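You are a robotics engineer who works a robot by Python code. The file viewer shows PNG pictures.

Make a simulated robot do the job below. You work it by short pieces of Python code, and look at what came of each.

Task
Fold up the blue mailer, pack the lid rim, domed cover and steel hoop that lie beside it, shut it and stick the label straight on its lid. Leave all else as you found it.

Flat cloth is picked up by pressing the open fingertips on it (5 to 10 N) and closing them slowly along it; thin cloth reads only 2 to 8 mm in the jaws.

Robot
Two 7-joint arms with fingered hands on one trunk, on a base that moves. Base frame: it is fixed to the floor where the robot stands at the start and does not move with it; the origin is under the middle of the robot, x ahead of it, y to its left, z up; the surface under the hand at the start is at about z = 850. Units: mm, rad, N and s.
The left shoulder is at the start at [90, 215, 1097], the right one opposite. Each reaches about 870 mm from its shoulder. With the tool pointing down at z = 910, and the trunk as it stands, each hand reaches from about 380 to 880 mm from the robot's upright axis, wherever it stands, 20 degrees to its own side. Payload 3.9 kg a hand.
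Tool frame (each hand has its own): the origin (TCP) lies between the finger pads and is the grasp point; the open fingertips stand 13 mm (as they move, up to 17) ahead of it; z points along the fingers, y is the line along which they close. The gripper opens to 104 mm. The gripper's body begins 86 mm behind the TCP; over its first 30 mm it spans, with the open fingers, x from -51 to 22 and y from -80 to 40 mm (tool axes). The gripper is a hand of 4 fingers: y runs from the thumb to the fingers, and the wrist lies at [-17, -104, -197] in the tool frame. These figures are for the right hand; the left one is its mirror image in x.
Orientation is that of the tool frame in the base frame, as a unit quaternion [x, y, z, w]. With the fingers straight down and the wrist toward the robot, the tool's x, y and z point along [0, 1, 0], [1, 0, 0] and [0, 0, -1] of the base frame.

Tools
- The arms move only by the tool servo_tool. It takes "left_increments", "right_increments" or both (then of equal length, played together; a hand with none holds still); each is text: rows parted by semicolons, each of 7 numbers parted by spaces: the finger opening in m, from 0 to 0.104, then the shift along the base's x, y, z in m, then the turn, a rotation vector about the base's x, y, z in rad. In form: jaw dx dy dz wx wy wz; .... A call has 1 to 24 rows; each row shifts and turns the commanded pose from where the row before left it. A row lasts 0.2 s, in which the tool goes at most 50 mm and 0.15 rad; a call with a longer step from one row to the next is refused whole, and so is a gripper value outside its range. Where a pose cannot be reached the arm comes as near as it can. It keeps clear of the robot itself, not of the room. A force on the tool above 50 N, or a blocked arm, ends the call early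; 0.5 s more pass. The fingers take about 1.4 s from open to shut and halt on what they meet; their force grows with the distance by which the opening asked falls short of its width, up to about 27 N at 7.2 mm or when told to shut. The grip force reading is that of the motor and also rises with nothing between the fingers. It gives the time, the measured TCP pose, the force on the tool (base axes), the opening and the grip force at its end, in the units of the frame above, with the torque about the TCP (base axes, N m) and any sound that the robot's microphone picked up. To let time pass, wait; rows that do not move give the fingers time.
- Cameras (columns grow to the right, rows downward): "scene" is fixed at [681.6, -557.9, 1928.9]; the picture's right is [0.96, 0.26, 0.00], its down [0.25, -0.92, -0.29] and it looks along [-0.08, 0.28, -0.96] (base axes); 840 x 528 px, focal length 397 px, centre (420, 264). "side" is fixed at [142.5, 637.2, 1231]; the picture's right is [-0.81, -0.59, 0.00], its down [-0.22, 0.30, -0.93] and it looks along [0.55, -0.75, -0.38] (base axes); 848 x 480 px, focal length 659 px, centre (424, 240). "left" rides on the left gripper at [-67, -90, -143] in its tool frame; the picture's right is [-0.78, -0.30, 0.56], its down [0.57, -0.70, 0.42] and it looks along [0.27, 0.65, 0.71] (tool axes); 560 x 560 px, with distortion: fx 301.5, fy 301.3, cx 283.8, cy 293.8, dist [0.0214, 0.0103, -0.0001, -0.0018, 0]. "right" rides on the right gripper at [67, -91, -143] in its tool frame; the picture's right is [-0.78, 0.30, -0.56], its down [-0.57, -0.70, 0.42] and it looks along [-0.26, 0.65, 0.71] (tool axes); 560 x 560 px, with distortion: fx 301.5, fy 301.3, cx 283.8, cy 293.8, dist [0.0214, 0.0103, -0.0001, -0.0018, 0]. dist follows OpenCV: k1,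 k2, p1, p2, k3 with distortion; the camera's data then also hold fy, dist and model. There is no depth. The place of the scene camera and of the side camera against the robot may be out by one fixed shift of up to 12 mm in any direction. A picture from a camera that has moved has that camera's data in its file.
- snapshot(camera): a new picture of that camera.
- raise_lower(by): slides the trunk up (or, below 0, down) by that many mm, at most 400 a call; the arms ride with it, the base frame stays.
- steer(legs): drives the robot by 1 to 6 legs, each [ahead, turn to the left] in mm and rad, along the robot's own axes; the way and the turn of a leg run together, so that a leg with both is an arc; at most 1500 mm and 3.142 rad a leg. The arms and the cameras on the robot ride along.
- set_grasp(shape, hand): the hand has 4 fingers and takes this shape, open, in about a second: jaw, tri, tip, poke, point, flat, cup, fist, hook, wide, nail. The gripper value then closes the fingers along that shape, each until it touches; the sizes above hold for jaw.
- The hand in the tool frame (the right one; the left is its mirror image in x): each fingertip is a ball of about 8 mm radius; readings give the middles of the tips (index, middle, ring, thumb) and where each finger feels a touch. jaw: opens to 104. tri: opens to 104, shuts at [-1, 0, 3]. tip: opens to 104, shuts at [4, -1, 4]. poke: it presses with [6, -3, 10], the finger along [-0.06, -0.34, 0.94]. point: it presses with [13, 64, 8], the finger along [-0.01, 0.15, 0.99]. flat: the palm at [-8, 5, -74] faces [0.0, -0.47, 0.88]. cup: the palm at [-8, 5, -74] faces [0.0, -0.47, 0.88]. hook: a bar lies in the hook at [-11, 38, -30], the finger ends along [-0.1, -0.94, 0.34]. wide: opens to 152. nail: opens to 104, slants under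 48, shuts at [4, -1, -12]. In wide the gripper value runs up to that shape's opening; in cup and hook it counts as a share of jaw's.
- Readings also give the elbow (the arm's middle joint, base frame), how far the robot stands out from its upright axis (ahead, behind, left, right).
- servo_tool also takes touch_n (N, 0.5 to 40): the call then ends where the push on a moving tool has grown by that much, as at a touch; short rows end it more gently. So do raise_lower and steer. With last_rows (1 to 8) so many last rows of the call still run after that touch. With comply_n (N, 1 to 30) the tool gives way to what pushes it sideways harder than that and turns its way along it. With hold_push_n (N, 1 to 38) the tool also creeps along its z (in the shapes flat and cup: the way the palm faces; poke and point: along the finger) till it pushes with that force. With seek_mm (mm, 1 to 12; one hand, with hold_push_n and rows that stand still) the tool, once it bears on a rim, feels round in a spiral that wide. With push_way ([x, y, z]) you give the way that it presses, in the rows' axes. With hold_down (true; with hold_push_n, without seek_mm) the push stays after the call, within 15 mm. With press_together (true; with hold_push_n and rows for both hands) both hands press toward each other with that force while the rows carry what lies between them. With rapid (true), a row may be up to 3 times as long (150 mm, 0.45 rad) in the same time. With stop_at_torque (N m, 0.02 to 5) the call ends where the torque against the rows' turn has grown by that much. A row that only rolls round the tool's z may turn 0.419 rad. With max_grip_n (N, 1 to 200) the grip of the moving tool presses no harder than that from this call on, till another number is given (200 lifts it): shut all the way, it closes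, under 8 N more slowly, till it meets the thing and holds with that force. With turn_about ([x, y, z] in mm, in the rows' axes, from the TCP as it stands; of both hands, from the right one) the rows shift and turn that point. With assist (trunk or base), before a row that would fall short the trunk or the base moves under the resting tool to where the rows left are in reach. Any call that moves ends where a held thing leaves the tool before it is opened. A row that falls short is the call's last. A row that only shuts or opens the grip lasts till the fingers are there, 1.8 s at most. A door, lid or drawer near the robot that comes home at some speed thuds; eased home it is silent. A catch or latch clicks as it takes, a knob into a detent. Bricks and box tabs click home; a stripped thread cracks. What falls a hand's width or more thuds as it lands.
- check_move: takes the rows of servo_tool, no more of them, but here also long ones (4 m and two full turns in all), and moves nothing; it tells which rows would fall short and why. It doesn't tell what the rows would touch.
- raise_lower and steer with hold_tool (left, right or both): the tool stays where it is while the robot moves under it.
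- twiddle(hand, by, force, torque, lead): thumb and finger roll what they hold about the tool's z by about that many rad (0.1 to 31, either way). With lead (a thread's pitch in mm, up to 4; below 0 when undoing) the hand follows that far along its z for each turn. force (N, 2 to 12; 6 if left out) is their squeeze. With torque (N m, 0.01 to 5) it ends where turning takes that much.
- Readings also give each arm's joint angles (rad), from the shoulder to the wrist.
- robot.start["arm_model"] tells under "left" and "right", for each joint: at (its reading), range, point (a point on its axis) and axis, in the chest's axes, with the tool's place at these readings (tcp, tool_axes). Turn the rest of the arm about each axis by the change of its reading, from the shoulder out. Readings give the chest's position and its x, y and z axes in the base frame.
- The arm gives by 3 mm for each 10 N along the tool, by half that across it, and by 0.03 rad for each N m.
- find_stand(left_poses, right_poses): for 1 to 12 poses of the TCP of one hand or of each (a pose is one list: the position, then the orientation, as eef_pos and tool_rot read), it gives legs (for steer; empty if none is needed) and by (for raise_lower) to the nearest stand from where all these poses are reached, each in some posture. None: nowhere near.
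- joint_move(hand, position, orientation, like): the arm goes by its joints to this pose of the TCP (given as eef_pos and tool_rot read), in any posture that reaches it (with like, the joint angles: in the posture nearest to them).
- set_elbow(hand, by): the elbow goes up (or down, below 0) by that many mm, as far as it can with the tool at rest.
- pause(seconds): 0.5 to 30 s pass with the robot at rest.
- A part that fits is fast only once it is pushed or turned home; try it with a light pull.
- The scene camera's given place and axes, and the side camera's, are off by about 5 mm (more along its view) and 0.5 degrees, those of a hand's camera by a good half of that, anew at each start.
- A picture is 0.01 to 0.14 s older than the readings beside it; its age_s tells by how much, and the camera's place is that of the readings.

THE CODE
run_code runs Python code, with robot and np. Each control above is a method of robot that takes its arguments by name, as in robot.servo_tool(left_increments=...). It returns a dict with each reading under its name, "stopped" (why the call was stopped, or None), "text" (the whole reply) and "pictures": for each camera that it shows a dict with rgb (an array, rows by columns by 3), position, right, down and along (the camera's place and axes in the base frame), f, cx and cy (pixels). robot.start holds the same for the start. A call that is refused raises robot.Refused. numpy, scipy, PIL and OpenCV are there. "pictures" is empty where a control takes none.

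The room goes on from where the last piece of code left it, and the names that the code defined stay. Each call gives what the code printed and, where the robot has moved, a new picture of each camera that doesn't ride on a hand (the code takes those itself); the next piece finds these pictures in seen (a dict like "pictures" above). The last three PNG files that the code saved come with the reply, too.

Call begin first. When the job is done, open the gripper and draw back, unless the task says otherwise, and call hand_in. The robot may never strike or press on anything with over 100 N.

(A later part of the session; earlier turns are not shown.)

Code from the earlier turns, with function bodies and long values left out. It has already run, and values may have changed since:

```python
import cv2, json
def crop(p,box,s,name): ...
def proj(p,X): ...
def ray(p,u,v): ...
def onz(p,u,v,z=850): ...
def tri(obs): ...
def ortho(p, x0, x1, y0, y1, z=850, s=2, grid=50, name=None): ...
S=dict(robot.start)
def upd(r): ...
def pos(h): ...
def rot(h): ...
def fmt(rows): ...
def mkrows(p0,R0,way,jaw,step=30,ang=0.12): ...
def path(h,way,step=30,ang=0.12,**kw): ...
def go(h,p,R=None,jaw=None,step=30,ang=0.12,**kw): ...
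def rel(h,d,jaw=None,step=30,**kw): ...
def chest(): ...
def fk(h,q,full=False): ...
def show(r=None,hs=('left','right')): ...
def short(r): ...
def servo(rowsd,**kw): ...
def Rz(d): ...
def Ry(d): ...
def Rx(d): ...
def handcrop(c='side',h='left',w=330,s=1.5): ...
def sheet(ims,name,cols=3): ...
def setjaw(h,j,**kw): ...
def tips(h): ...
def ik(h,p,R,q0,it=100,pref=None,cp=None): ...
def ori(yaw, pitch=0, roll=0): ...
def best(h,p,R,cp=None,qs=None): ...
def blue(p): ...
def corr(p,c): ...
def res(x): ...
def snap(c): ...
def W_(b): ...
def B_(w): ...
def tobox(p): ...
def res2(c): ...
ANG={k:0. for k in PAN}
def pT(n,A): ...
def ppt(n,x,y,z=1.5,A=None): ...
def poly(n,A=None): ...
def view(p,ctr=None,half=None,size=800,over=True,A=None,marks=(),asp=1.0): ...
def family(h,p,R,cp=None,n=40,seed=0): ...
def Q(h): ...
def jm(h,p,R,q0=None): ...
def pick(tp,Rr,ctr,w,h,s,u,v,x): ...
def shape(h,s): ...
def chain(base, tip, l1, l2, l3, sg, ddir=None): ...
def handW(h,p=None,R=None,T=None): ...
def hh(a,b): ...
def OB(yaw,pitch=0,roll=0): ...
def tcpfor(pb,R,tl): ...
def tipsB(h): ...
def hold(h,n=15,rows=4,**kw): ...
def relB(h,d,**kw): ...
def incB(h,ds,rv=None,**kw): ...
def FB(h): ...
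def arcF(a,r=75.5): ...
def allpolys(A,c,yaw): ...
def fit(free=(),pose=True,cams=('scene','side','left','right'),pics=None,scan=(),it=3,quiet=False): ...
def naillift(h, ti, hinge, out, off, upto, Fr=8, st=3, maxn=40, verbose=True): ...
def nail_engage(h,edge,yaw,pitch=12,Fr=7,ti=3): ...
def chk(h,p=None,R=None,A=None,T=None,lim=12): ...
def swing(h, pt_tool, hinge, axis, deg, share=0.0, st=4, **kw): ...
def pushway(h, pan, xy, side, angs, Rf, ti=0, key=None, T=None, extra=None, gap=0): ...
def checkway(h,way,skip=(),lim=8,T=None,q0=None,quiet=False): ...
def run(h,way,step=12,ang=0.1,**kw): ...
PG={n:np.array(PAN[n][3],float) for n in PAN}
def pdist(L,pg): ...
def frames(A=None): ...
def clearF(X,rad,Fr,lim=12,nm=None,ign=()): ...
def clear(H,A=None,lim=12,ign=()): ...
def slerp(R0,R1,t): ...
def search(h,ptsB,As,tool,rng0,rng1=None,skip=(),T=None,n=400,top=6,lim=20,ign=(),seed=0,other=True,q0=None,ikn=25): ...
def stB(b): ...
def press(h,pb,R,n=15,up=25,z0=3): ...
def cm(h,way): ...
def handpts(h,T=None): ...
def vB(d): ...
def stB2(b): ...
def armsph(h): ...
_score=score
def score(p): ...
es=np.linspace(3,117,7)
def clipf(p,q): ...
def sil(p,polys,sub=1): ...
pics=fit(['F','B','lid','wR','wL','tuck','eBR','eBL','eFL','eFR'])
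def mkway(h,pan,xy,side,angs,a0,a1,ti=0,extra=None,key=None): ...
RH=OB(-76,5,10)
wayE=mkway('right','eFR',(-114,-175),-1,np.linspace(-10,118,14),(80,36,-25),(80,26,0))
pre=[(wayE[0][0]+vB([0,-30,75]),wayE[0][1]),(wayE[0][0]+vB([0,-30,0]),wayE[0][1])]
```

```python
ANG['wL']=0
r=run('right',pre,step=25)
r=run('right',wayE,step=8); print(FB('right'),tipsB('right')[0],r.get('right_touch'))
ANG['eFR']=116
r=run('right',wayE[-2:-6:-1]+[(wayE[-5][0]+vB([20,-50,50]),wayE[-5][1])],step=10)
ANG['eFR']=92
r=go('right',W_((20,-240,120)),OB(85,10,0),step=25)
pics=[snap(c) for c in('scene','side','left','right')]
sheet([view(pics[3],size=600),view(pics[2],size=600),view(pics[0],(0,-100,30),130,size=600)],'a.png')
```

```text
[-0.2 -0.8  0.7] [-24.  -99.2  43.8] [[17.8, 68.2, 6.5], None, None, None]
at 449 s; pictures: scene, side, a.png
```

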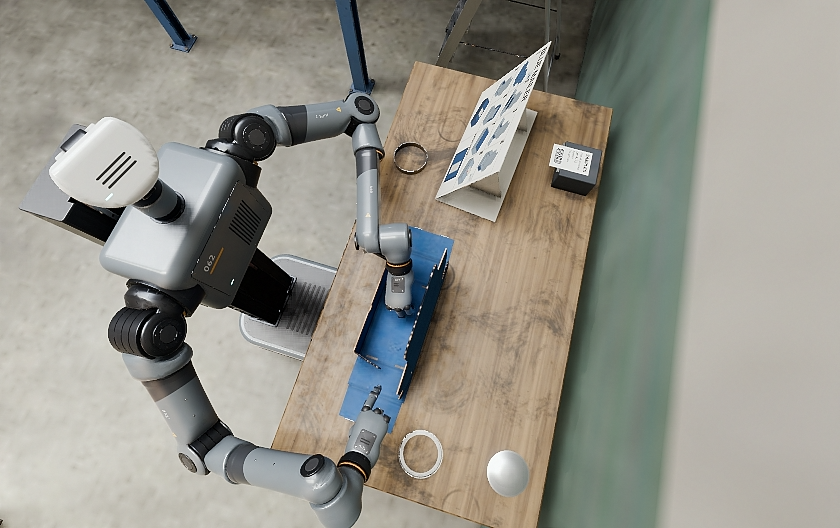

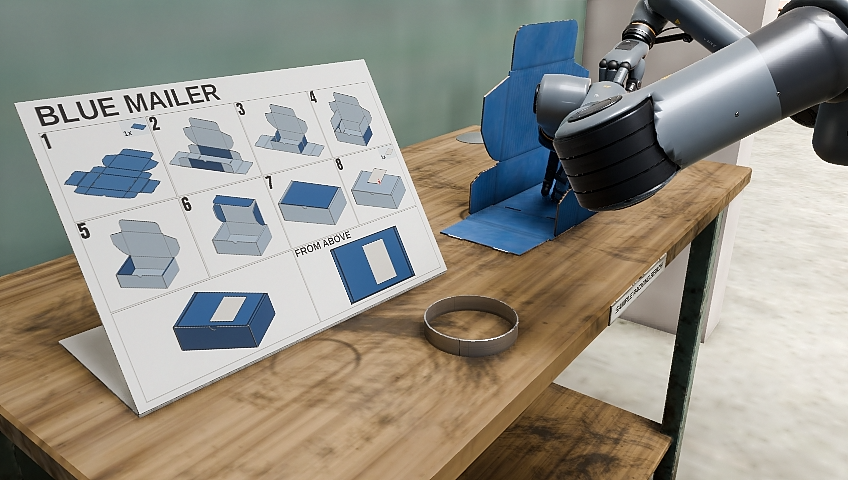

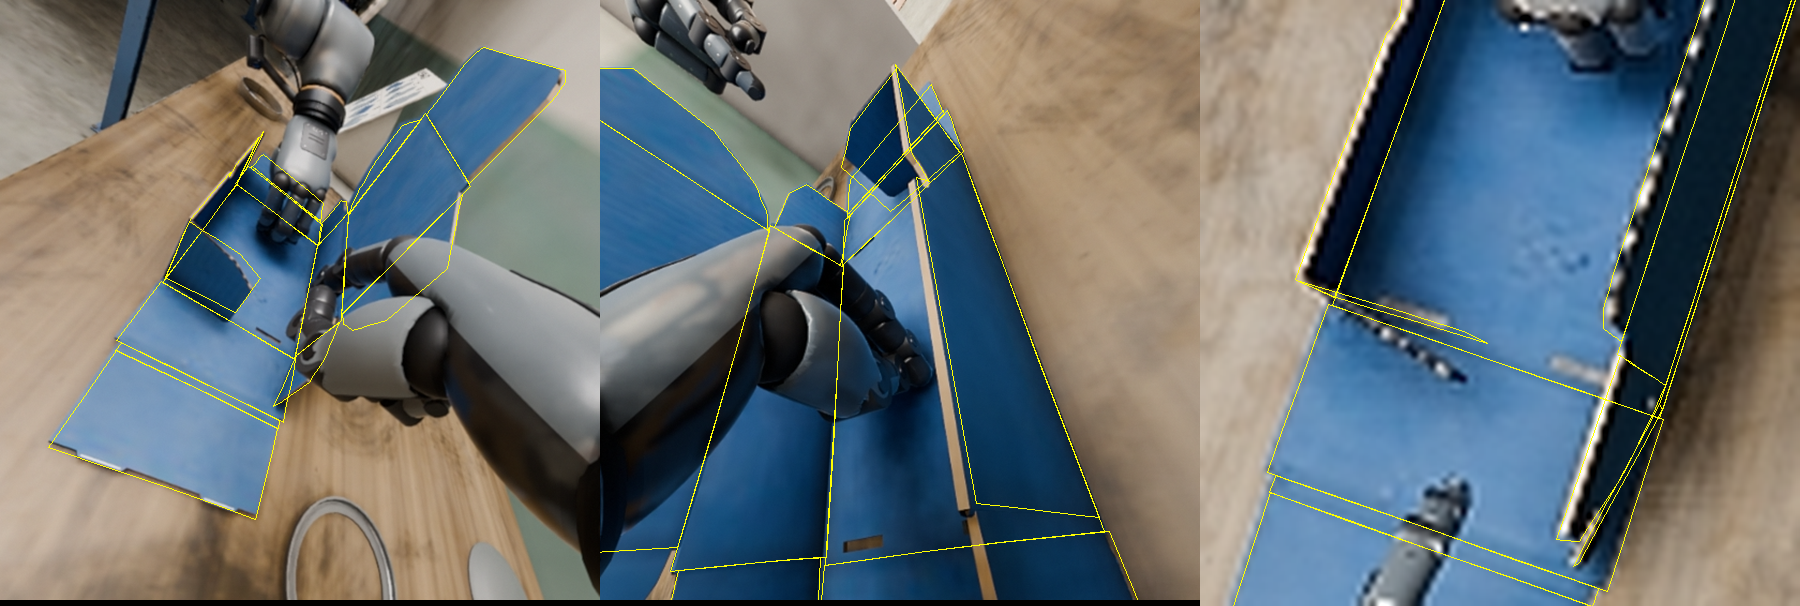

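```python
from scipy.ndimage import map_coordinates
def ridge(p):
    a=p['rgb'].astype(np.float32); b=(a[...,2]-a[...,0])/(a.sum(-1)+40); b=np.clip(b,0,0.16)
    k=7 if p.get('dist') is None else 15
    return cv2.GaussianBlur(cv2.morphologyEx(b,cv2.MORPH_CLOSE,np.ones((k,k),np.uint8))-b,(0,0),0.7 if p.get('dist') is None else 1.5)
def escan(pan,pics,lo,hi,key=None,idx=None,setit=True,st=1):
    key=key or pan; pg=PG[pan]
    idx=idx or ([(2,3),(3,4)] if pan[0]=='e' else [(2,3),(5,6)] if pan=='F' else None)
    q=np.vstack([np.linspace(pg[i],pg[j],12) for i,j in idx]); q=np.c_[q,np.full(len(q),1.5)]
    Rg=[ridge(p) for p in pics]; an=np.arange(lo,hi+1,st); sc_=np.zeros((len(pics),len(an)))
    for k,a in enumerate(an):
        Rm,t=pT(pan,{**ANG,key:a}); X=W_(q@Rm.T+t)
        for i,p in enumerate(pics):
            uv=proj(p,X); sc_[i,k]=map_coordinates(Rg[i],[uv[:,1],uv[:,0]],order=1).mean()
    b=an[sc_.sum(0).argmax()]; print(key,b,[(int(an[s.argmax()]),round(float(s.max()),3)) for s in sc_])
    if setit: ANG[key]=float(b)
    return b
escan('eFR',[pics[0],pics[3]],50,120); escan('F',[pics[0],pics[2]],75,100)
wayE=mkway('right','eFR',(-114,-175),-1,np.linspace(64,138,10),(80,28,-10),(95,22,-10))
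checkway('right',wayE[1:],skip=['t0'],lim=15)
pre=[(wayE[0][0]+vB([0,-30,40]),wayE[0][1])]
r=run('right',pre,step=25)
r=run('right',wayE,step=8); print(FB('right'),tipsB('right')[0],r.get('right_touch'))
r=run('right',wayE[-2:1:-1]+[(wayE[2][0]+vB([20,-50,50]),wayE[2][1])],step=10)
r=go('right',W_((20,-240,120)),OB(85,10,0),step=25)
pics=[snap(c) for c in('scene','side','left','right')]
escan('eFR',[pics[0],pics[3]],50,120); escan('F',[pics[0],pics[2]],75,100)
sheet([view(pics[3],size=600),view(pics[0],(0,-100,30),130,size=600)],'a.png')
```

```text
eFR 78 [(93, 0.059), (77, 0.061)]
F 88 [(96, 0.004), (88, 0.137)]
hands (88, 'f0', 'f0', 8) panels {'eFR': (-0.4, 'f0', 8)} ik margin 0.57 err 0.0
[-0.3 -0.7 -0.1] [-35.2 -81.4  39.3] [[18.6, 68.8, 5.9], None, None, None]
eFR 95 [(94, 0.058), (96, 0.048)]
F 84 [(97, 0.006), (84, 0.143)]
at 460 s; pictures: scene, side, a.png
```

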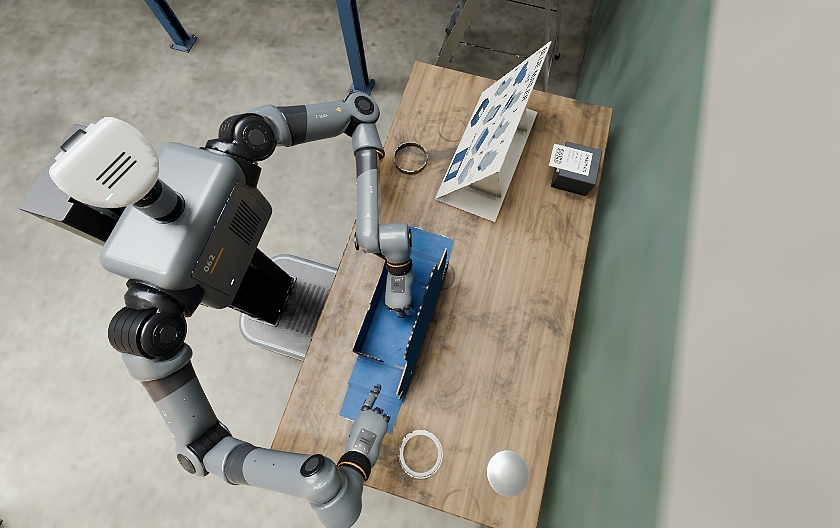

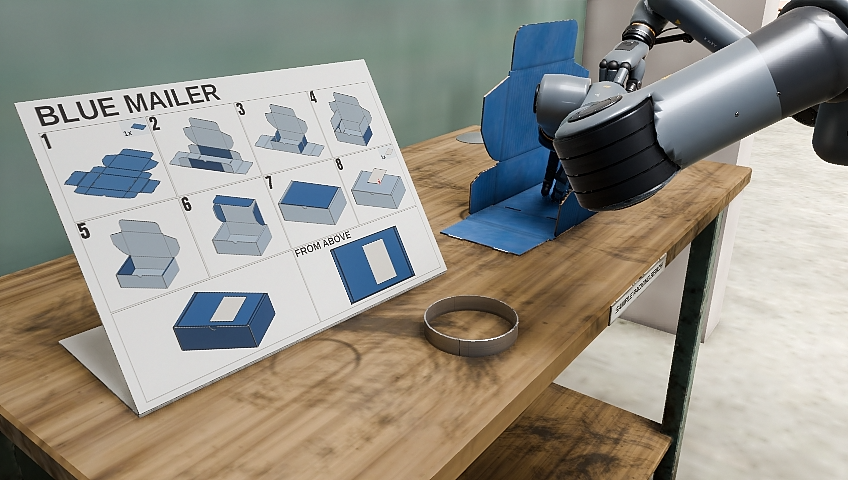

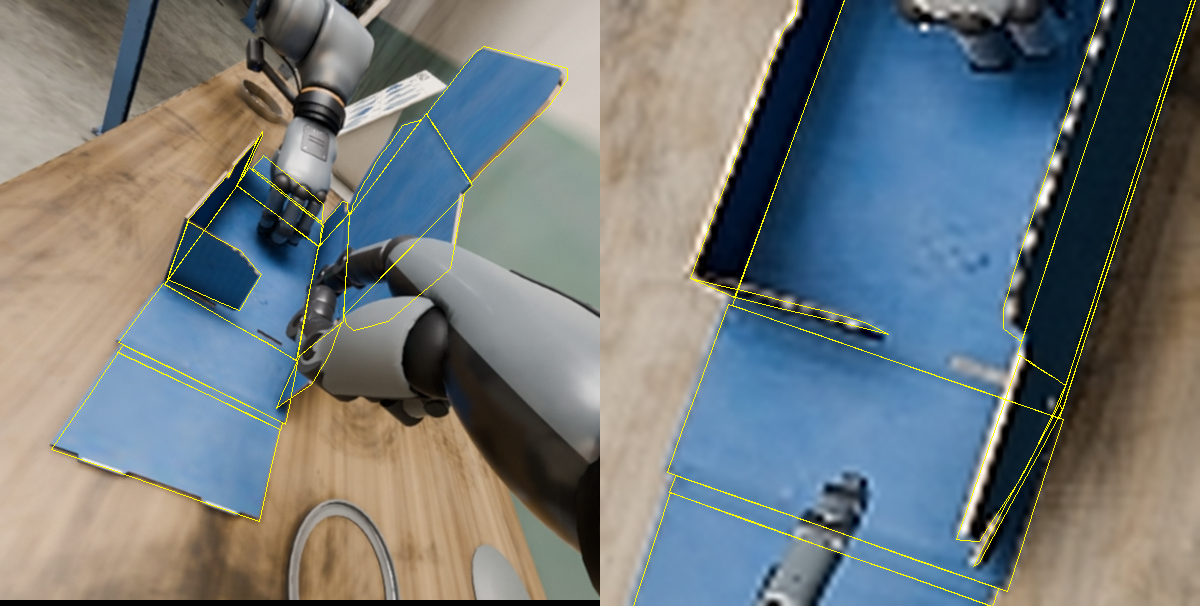

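```python
wayE=mkway('right','eBR',(106,-176),-1,np.linspace(-6,136,15),(76,24,27),(92,24,-10))
checkway('right',wayE[1:],skip=['t0'],lim=15)
pre=[(wayE[0][0]+vB([-10,-50,60]),wayE[0][1]),(wayE[0][0]+vB([0,-45,5]),wayE[0][1])]
checkway('right',pre+wayE[:1],lim=15); cm('right',pre+wayE)
print(B_(wayE[0][0]+wayE[0][1].apply([-17,-104,-197])))
```

```text
hands (92, 'f2', 't0', 13) panels {'eBR': (2.9, 'f0', 11), 'table': (12.4, 'f2', 0), 'wR': (-12.0, 'palm', 13), 'B': (9.6, 'f2', 13)} ik margin 0.44 err 0.0
hands (195, 'f2', 't0', 2) panels {'eBR': (-0.5, 't0', 2), 'table': (10.9, 'f2', 2)} ik margin 0.34 err 0.0
every row is in reach
right fingertips at the last pose, as now bent (base frame): [[615.0, -496.0, 881.0], [634.0, -583.0, 907.0], [652.0, -588.0, 913.0], [607.0, -537.0, 890.0]]
[ 110.41346981 -419.33937431  116.60521018]
at 460 s; pictures: scene, side
```

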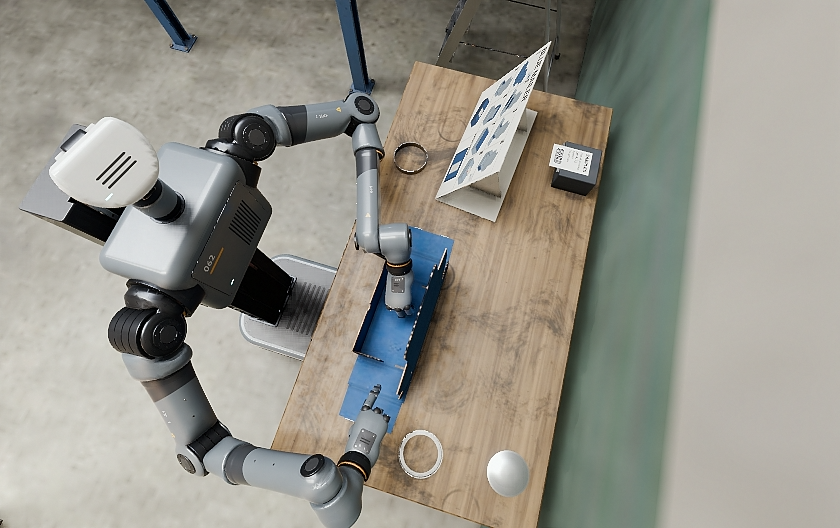

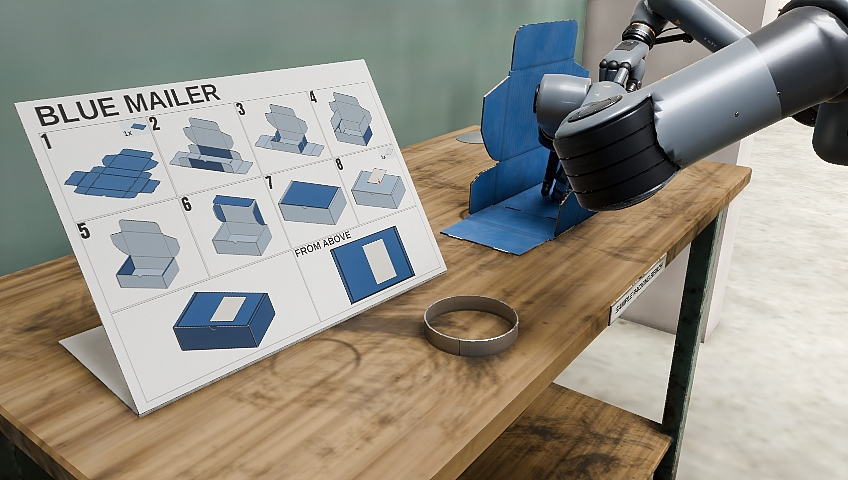

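```python
es=np.linspace(0,136,8); pan='eBR'; xy=(112,-177)
As=[{pan:e} for e in es]; ptsB=[ppt(pan,*xy,-7.5,A) for A in As]
o=search('right',ptsB,As,S['right_fingertips'][0],[(40,90),(10,35),(0,40)],[(45,95),(10,45),(-45,25)],skip=['t0'],n=700,ikn=25,top=6)
for c in o[:3]:
    w=mkway('right',pan,xy,-1,np.linspace(-6,136,15),c[2],c[3]); checkway('right',w[1:],skip=['t0'],lim=15)
```

```text
clr 7.7 ik 0.53 [62. 19. 37.] [ 82.  35. -25.]
  clr 6.9 ik 0.47 [69. 25. 35.] [64. 38.  1.]
  clr 7.9 ik 0.4 [71. 12. 33.] [78. 35. -7.]
  clr 5.6 ik 0.56 [63. 25. 34.] [68. 43. -5.]
  clr 5.6 ik 0.49 [61. 15. 26.] [ 64.  37. -16.]
  clr 5.3 ik 0.5 [70. 22. 28.] [ 86.  27. -36.]
  feasible 605 24
hands (90, 'f2', 't0', 13) panels {'eBR': (4.7, 'f0', 6), 'IR': (14.6, 'f2', 1), 'eFR': (10.7, 'f0', 12)} ik margin 0.54 err 0.0
hands (90, 'f2', 't0', 13) panels {'eBR': (5.9, 'f0', 0), 'table': (10.3, 'f2', 0), 'IR': (8.5, 'f2', 2), 'bR': (12.4, 'f2', 10), 'SR': (12.8, 'f2', 11), 'eFR': (5.3, 't3', 13)} ik margin 0.50 err 0.0
hands (90, 'f2', 't0', 13) panels {'eBR': (4.5, 'f0', 8), 'wR': (10.4, 'f2', 13)} ik margin 0.43 err 0.0
at 460 s; pictures: none, as the robot has not moved
```

```python
wayE=mkway('right','eBR',xy,-1,np.linspace(-8,136,15),(62,19,37),(82,35,-25))
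pre=[(wayE[0][0]+vB([-10,-55,60]),wayE[0][1]),(wayE[0][0]+vB([3,-45,8]),wayE[0][1])]
checkway('right',pre+wayE[:1],lim=15); cm('right',pre+wayE)
r=run('right',pre,step=25)
r=run('right',wayE,step=8); print(FB('right'),tipsB('right')[0],r.get('right_touch'))
r=run('right',wayE[-2:7:-1]+[(wayE[8][0]+vB([-20,-55,50]),wayE[8][1])],step=10)
r=go('right',W_((10,-240,120)),OB(85,10,0),step=25)
pics=[snap(c) for c in('scene','side','left','right')]
ANG['eBR']=93
fit(['B','lid'],pics=pics)
escan('eBR',[pics[0],pics[3]],50,120);escan('eFR',[pics[0],pics[3]],50,120); escan('F',[pics[2]],75,100)
sheet([view(pics[3],size=600),view(pics[2],size=600),view(pics[0],(0,-100,30),130,size=600)],'a.png')
```

```text
hands (196, 'f2', 't0', 2) panels {'eBR': (-0.5, 't0', 2), 'table': (14.4, 'f2', 2)} ik margin 0.43 err 0.0
every row is in reach
right fingertips at the last pose, as now bent (base frame): [[615.0, -495.0, 886.0], [617.0, -587.0, 901.0], [632.0, -595.0, 911.0], [600.0, -536.0, 887.0]]
[-0.6 -1.   1.1] [ 31.8 -80.8  37. ] [[9.6, 70.4, 5.4], None, None, None]
box [ 591.5 -412.3] -3.05 {'B': 84, 'lid': 5}
eBR 92 [(93, 0.1), (91, 0.038)]
eFR 92 [(92, 0.069), (92, 0.054)]
F 84 [(84, 0.137)]
at 475 s; pictures: scene, side, a.png
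```

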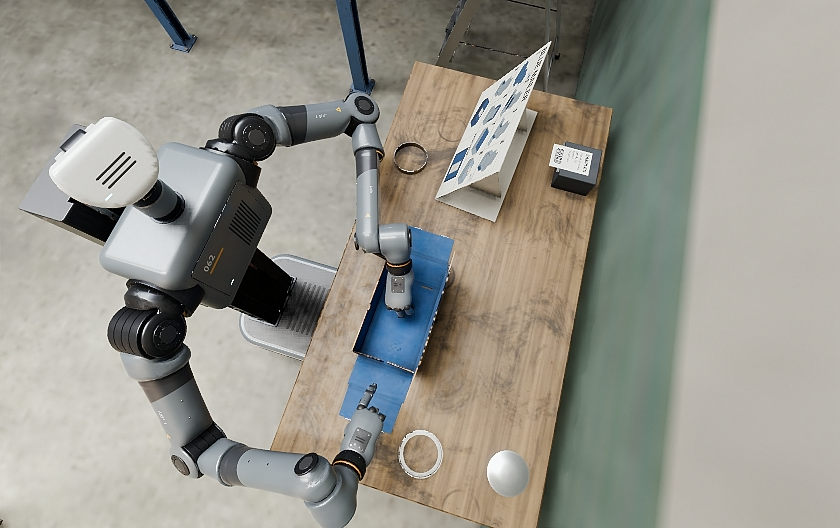

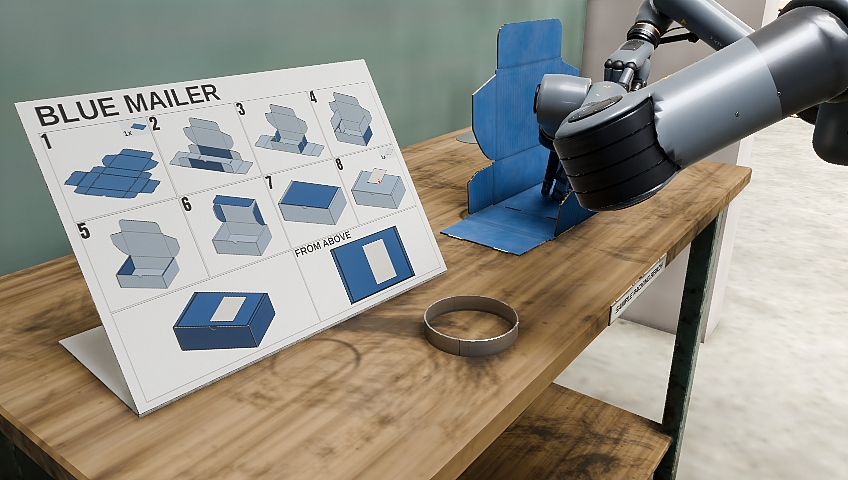

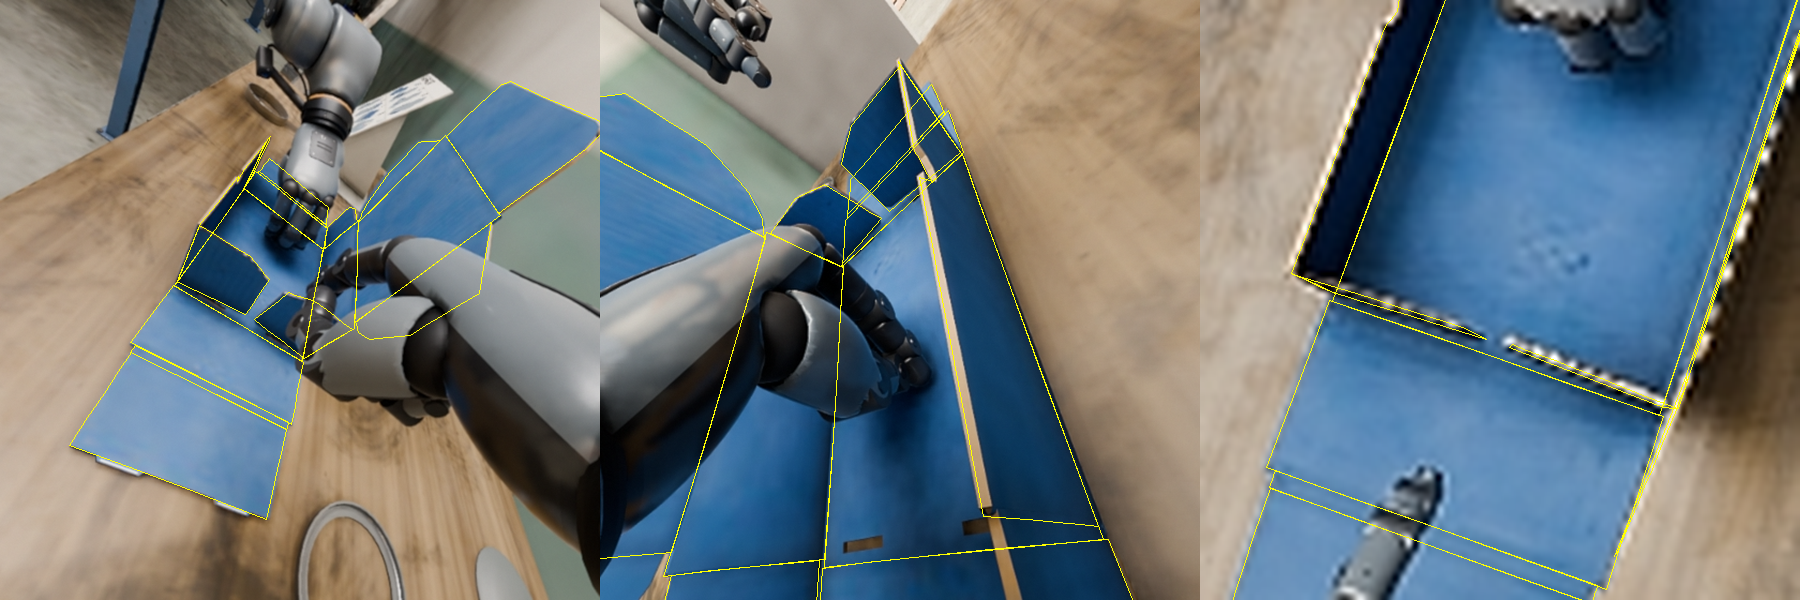

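```python
shape('right','nail'); setjaw('right',0.053)
print(nail_engage('right',(-8,-276.5),90,Fr=8))
a=naillift('right',3,np.array([-8,-201,1.5]),(0,-1,0),np.array([0,5.5,-7.5]),50,Fr=8,st=4)
sheet([view('right',size=560,over=False),view('scene',(0,-180,30),150,size=560,over=False)],'a.png')
```

```text
(211, 'f0', 'f0') {'IR': (11.3, 't3'), 'table': (7.5, 't3')}
[  -8.1 -294.1    9.3] [ 0.178  0.747  0.042  1.768  1.618 -1.655 -1.185]
[-0.3 -0.3  5.2] [  -9.1 -294.3    8.1] [5.6, -33.6, 0.7]
[-0.1 -2.1  6.6] [ -10.3 -292.9    8.6] [5.3, -34.0, 1.0]
[ 0.3 -0.5  2.6] [ -10.8 -288.9    8. ] [6.1, -31.1, 1.7]
[ 0.7 -0.2  2.3] [  -9.1 -286.2   10. ] [5.3, -31.3, 0.1]
[-0.4 -1.   3. ] [  -9.  -282.2    9.8] [3.9, -32.2, -1.0]
[-0.9 -3.3  2.8] [  -9.4 -281.8    7.9] [1.7, -32.3, -1.2]
[-0.8 -5.5  4.2] [  -9.1 -282.5    8.5] [0.9, -32.4, -0.9]
[ -0.6 -10.1   5.5] [  -8.1 -281.9    8.3] [-0.2, -32.2, -0.9]
True
a -0.6 r 75.4 Fr 10.0 Ft 5.6 [-0.2, -32.2, -0.9]
a 1.1 r 75.5 Fr 8.1 Ft -0.1 
a 3.6 r 73.4 Fr 11.3 Ft -0.7 
a 7.1 r 74.7 Fr 9.2 Ft -0.5 [-4.9, -30.8, -0.8]
a 11.1 r 76.3 Fr 8.2 Ft -0.1 
a 14.2 r 75.2 Fr 8.8 Ft -0.9 
a 17.6 r 75.6 Fr 8.6 Ft -1.3 [-5.7, -31.5, -0.6]
a 21.5 r 75.1 Fr 7.4 Ft -0.6 
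a 23.8 r 75.0 Fr 5.6 Ft -2.2 
a 26.4 r 75.3 Fr 8.5 Ft -2.4 [-4.9, -31.5, -0.9]
a 30.7 r 75.4 Fr 7.6 Ft -1.6 
a 32.9 r 76.5 Fr 8.9 Ft -1.8 
a 35.6 r 74.9 Fr 9.5 Ft -2.2 [-3.9, -31.1, -0.7]
a 40.9 r 75.0 Fr 8.5 Ft -2.1 
a 43.4 r 75.2 Fr 8.3 Ft -1.7 
a 47.8 r 76.5 Fr 8.3 Ft -2.0 [-3.2, -30.8, -0.1]
a 49.5 r 75.3 Fr 8.4 Ft -1.9 
a 53.2 r 75.9 Fr 9.0 Ft -2.0
at 501 s; pictures: scene, side, a.png
```

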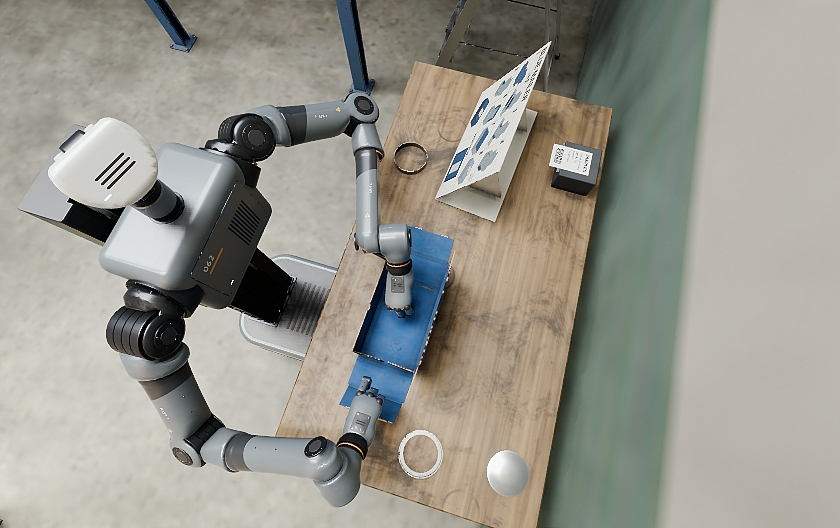

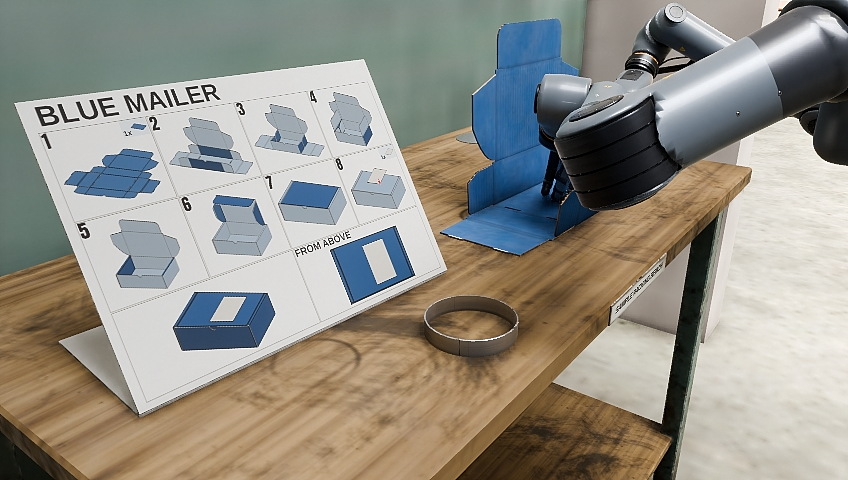

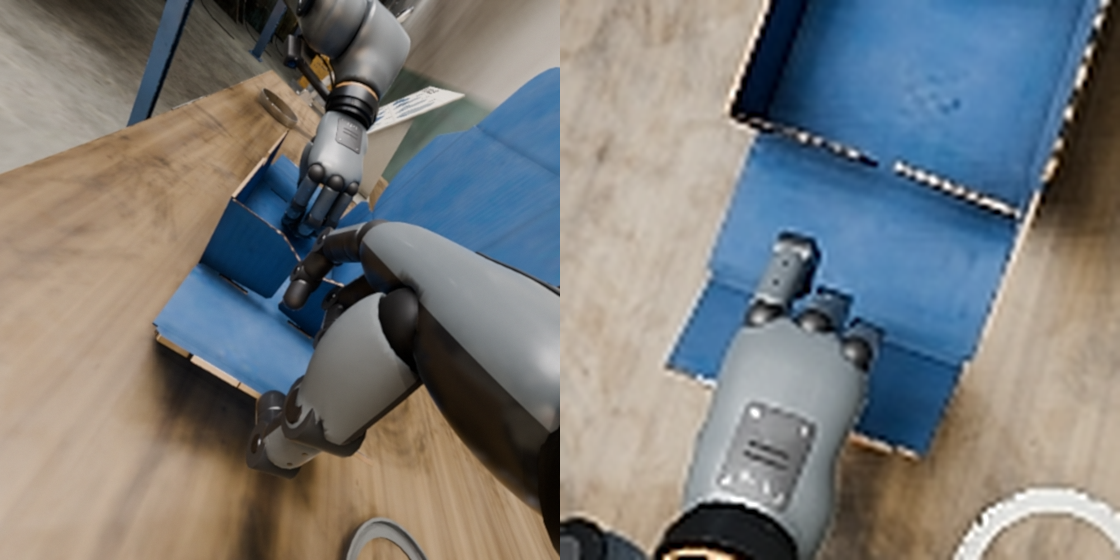

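```python
a=naillift('right',3,np.array([-8,-201,1.5]),(0,-1,0),np.array([0,4,-8.5]),70,Fr=8,st=4,verbose=False); print(a,FB('right'))
r=incB('right',[[0,-2,6],[0,-6,8],[0,-20,8],[0,-30,0],[0,-20,0]])
ANG['bR']=22; ANG['IR']=18
pics=fit(['bR','IR','SR'],scan=['IR'],pose=False)
sheet([view(pics[3],size=600),view(pics[0],(0,-180,30),150,size=600)],'a.png')
```

```text
70.25613384483681 [-1.3 -3.   5.1]
box [ 591.5 -412.3] -3.05 {'bR': 23, 'IR': 10, 'SR': 0}
at 507 s; pictures: scene, side, a.png
```

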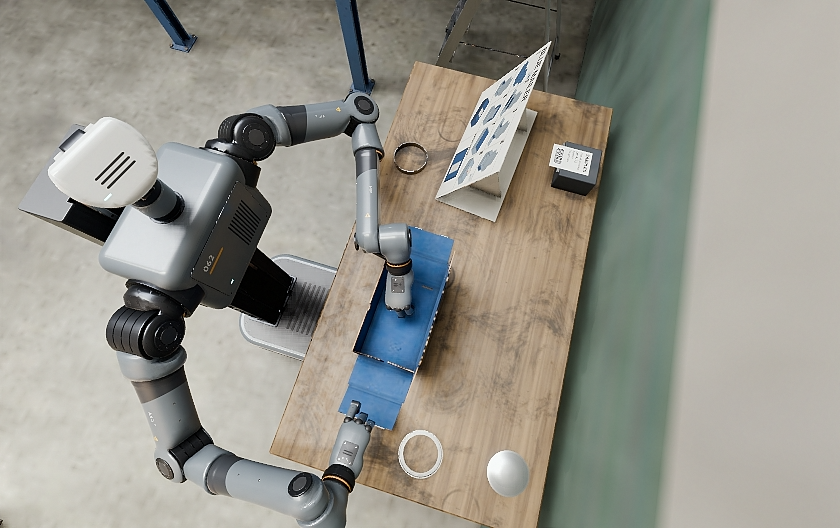

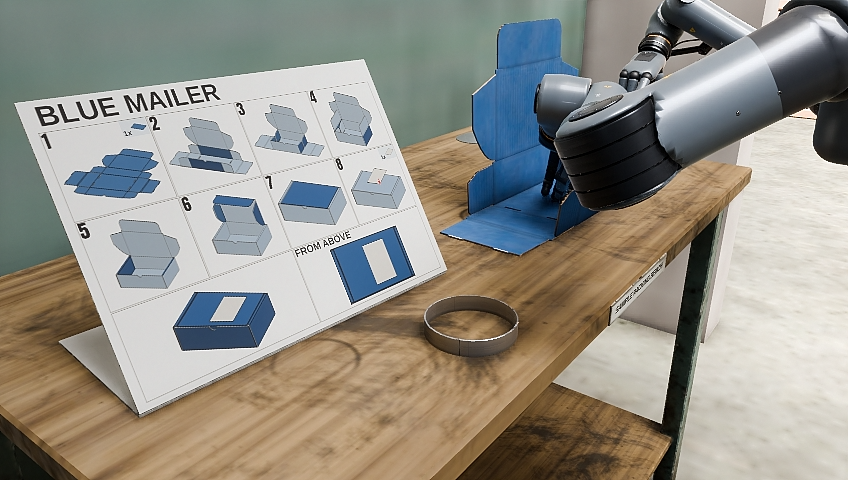

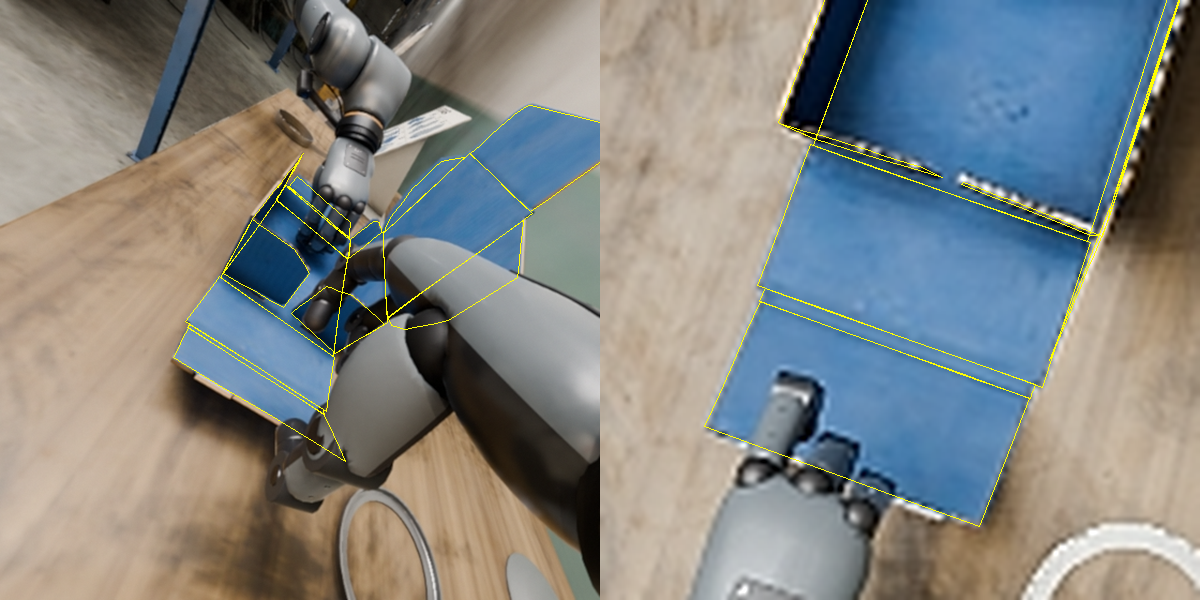

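```python
shape('right','point')
def sideA(s,S_,th): return {'S'+s:S_,'b'+s:min(90,th*0.6),'I'+s:th-min(90,th*0.6)}
ST=[(0,33,62),(5,48,60),(20,54,57),(35,56,55),(50,57,53),(65,58,52),(80,59,51),(91,62,50),(91,78,50),(91,94,50),(91,108,50),(91,122,50)]
def sidepts(s,ST,x=-6):
    sg=1 if s=='L' else -1; As=[sideA(s,a,t) for a,t,_ in ST]
    return As,[ppt('I'+s,x,sg*(204+d),-7.5,A) for A,(a,t,d) in zip(As,ST)]
As,ptsB=sidepts('R',ST); print(np.round(ptsB).tolist())
for A in As[3:9]:
    q=poly('IR',A); q=np.vstack([np.linspace(q[1],q[2],15),np.linspace(q[0],q[3],15)]); print(clearF(q,np.full(len(q),1.5),frames(A),12,None,ign=('IR','bR','SR')))
o=search('right',ptsB[1:],As[1:],S['right_fingertips'][0],[(70,100),(20,40),(-10,10)],[(70,100),(-5,30),(-10,10)],skip=['t0'],n=200,ikn=15,top=4)
```

```text
[[-6.0, -260.0, 30.0], [-6.0, -246.0, 55.0], [-6.0, -221.0, 85.0], [-6.0, -194.0, 107.0], [-6.0, -164.0, 120.0], [-6.0, -131.0, 125.0], [-6.0, -99.0, 122.0], [-6.0, -75.0, 113.0], [-6.0, -67.0, 100.0], [-6.0, -63.0, 85.0], [-6.0, -63.0, 72.0], [-6.0, -66.0, 59.0]]
{}
{'wR': (6.8, '')}
{'lid': (11.4, ''), 'wR': (6.8, '')}
{'lid': (9.3, ''), 'eFR': (11.9, ''), 'eBR': (11.9, ''), 'wR': (7.0, '')}
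{'F': (9.5, ''), 'B': (9.1, ''), 'lid': (8.3, ''), 'eFR': (5.9, ''), 'eBR': (5.9, ''), 'wR': (7.6, '')}
{'F': (9.0, ''), 'B': (8.7, ''), 'lid': (8.2, ''), 'eFR': (5.2, ''), 'eBR': (5.2, ''), 'wR': (7.7, '')}
  clr 0.6 ik 0.48 [78. 30. -3.] [91. -4.  3.]
  clr 0.9 ik 0.46 [78. 35. -1.] [87. -4.  2.]
  clr 0.8 ik 0.36 [87. 39. -9.] [73. -4.  7.]
  clr -0.6 ik 0.42 [79. 22. -4.] [82. -3.  4.]
  feasible 56 15
at 509 s; pictures: scene, side
```

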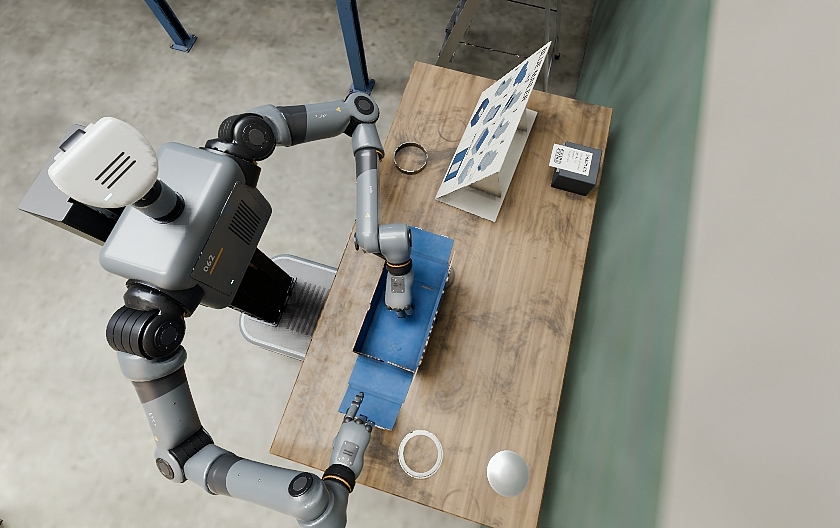

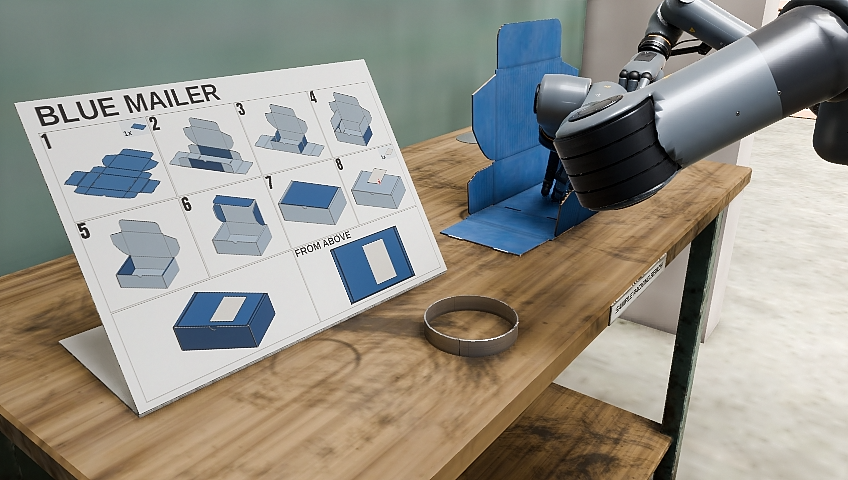

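```python
R0,R1=OB(80,32,0),OB(85,-4,3); T0=S['right_fingertips'][0]
ptsB[0]=np.array([-6,-262,25.])
wayS=[(tcpfor(pb,slerp(R0,R1,min(1,j/10)),T0),slerp(R0,R1,min(1,j/10)),A) for j,(pb,A) in enumerate(zip(ptsB,As))][:11]
pre=[(tcpfor((-6,-312,70),R0,T0),R0),(tcpfor((-6,-305,24),R0,T0),R0)]
checkway('right',pre,lim=20); checkway('right',wayS,skip=['t0'],lim=10); cm('right',pre+wayS)
r=run('right',pre,step=20)
for j in range(7):
    r=run('right',[wayS[j]],step=7); print(FB('right'),tipsB('right')[0],r.get('right_touch',[0])[0])
    if short(r): break
ANG.update(As[6]); pics=fit(['SR','bR','IR'],pose=False,it=2); print(As[6])
sheet([view(pics[3],size=600),view(pics[2],size=600),view(pics[0],(0,-140,30),150,size=600)],'a.png')
```

```text
hands (309, 'f0', 't0', 0) panels {'table': (9.6, 'f2', 1)} ik margin 0.36 err 0.0
hands (58, 'f1', 'f0', 9) panels {'IR': (-5.2, 'f0', 0)} ik margin 0.46 err 0.0
every row is in reach
right fingertips at the last pose, as now bent (base frame): [[583.0, -472.0, 923.0], [600.0, -545.0, 975.0], [618.0, -549.0, 979.0], [572.0, -502.0, 951.0]]
[-0.2  0.4  0. ] [  -7.4 -263.2   22.9] 0
[ 0.9  0.1 -0.4] [  -5.5 -246.4   51.5] [14.1, 68.4, -14.4]
[-0.3 -0.7 -0.8] [  -6.2 -223.    83.1] [15.6, 69.2, -0.7]
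[-0.  -1.2  0.1] [  -6.4 -196.9  104.7] [18.1, 68.8, 6.6]
[-1.  -1.1 -0.2] [  -6.6 -164.8  117.3] [18.1, 68.6, 6.3]
[-0.9 -1.1  0.1] [  -6.7 -131.4  123.8] [18.2, 69.3, 5.9]
[ 0.2 -0.1  1.1] [  -5.6 -102.   119.8] [19.2, 70.1, 6.0]
box [ 591.5 -412.3] -3.05 {'SR': 77, 'bR': 41, 'IR': 24}
{'SR': 80, 'bR': 35.4, 'IR': 23.6}
at 522 s; pictures: scene, side, a.png
```

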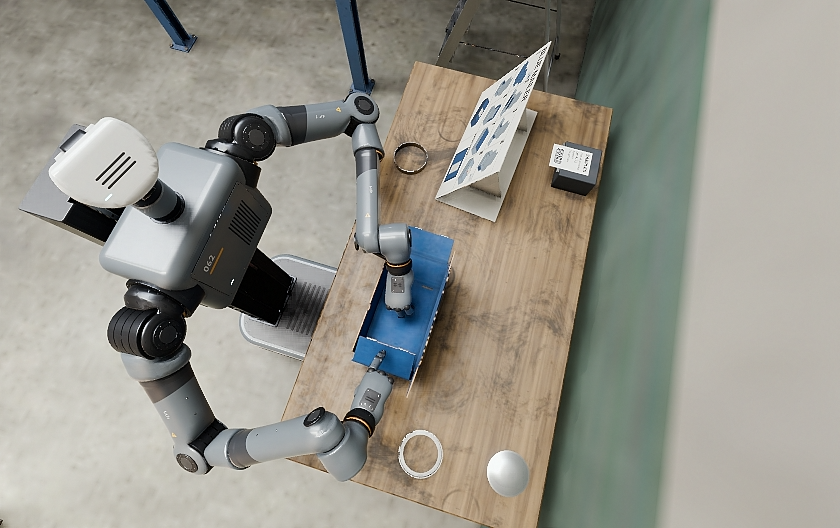

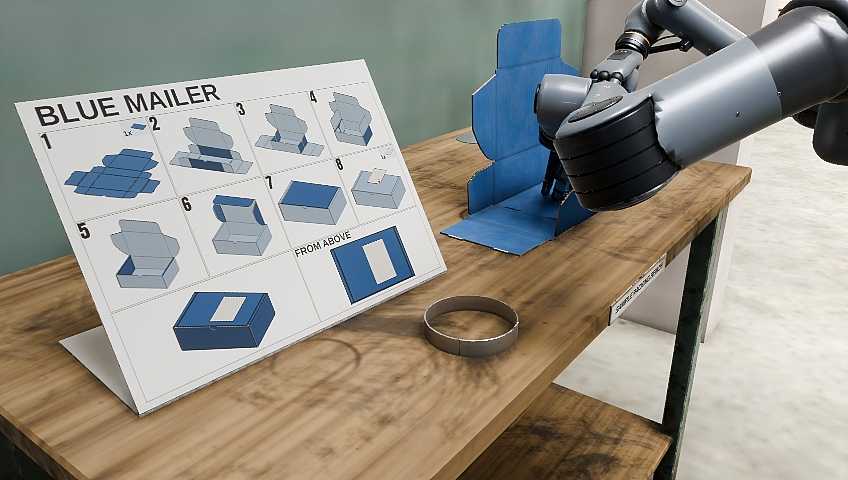

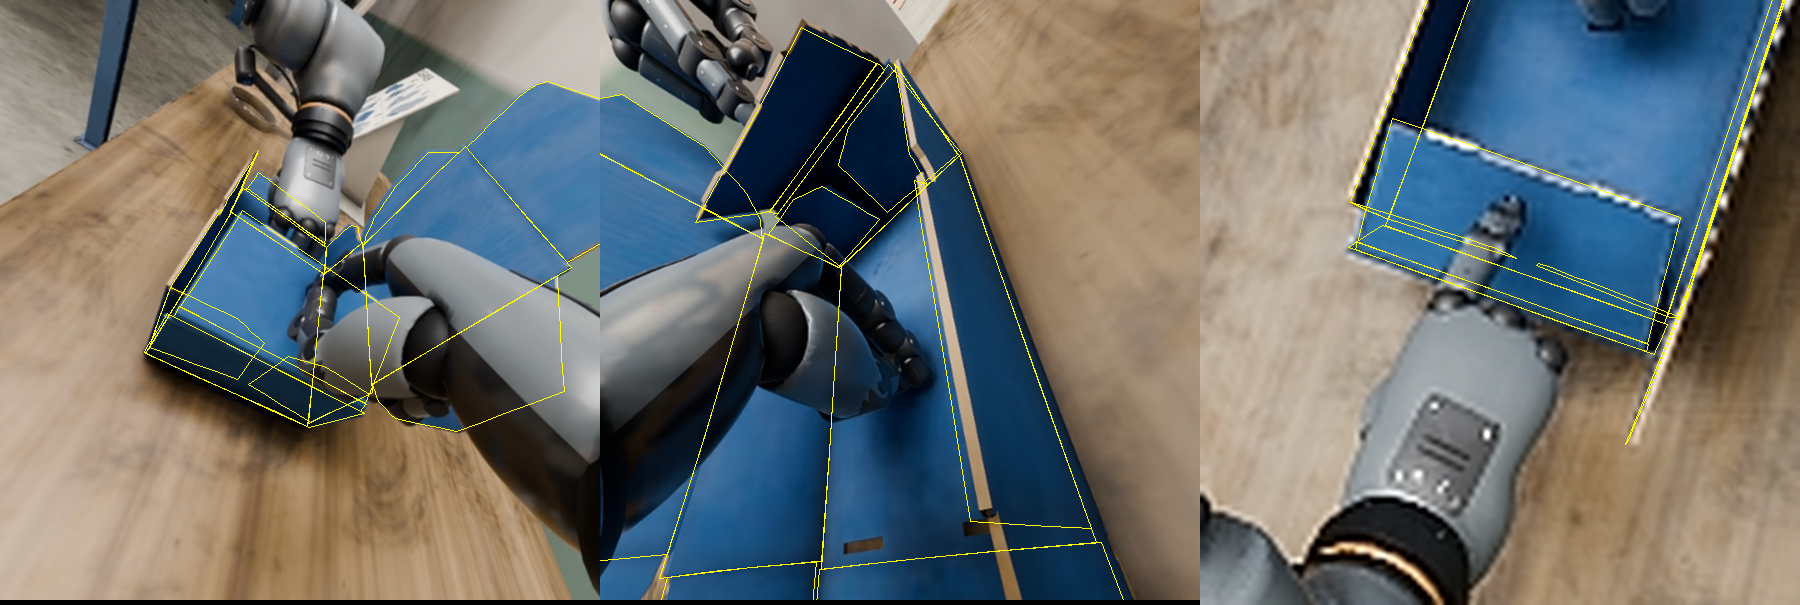

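```python
escan('F',[pics[2]],70,100)
for j in range(7,11):
    r=run('right',[wayS[j]],step=6); print(FB('right'),tipsB('right')[0],r.get('right_touch',[0])[0])
    if short(r): break
ANG.update(As[10]); pics=fit(['SR','bR','IR','B'],pose=False,it=2); escan('F',[pics[2]],70,100)
sheet([view(pics[3],size=600,over=False),view(pics[2],size=600),view(pics[0],(0,-140,30),150,size=600)],'a.png')
```

```text
F 82 [(82, 0.145)]
[ 1.3 -0.3  0.3] [ -7.9 -77.6 111.9] [17.9, 70.0, 6.2]
[-1.1 -0.4  2.3] [ -4.6 -69.3  99.6] [14.1, 67.1, 6.3]
[ 0.1 -0.5  1.9] [ -6.1 -64.2  82.6] [11.3, 61.7, 6.3]
[-1.7  0.   2.7] [ -7.2 -66.4  72.1] [11.4, 60.8, 6.3]
box [ 591.5 -412.3] -3.05 {'SR': 91, 'bR': 20, 'IR': 61, 'B': 84}
F 82 [(82, 0.144)]
at 526 s; pictures: scene, side, a.png
```

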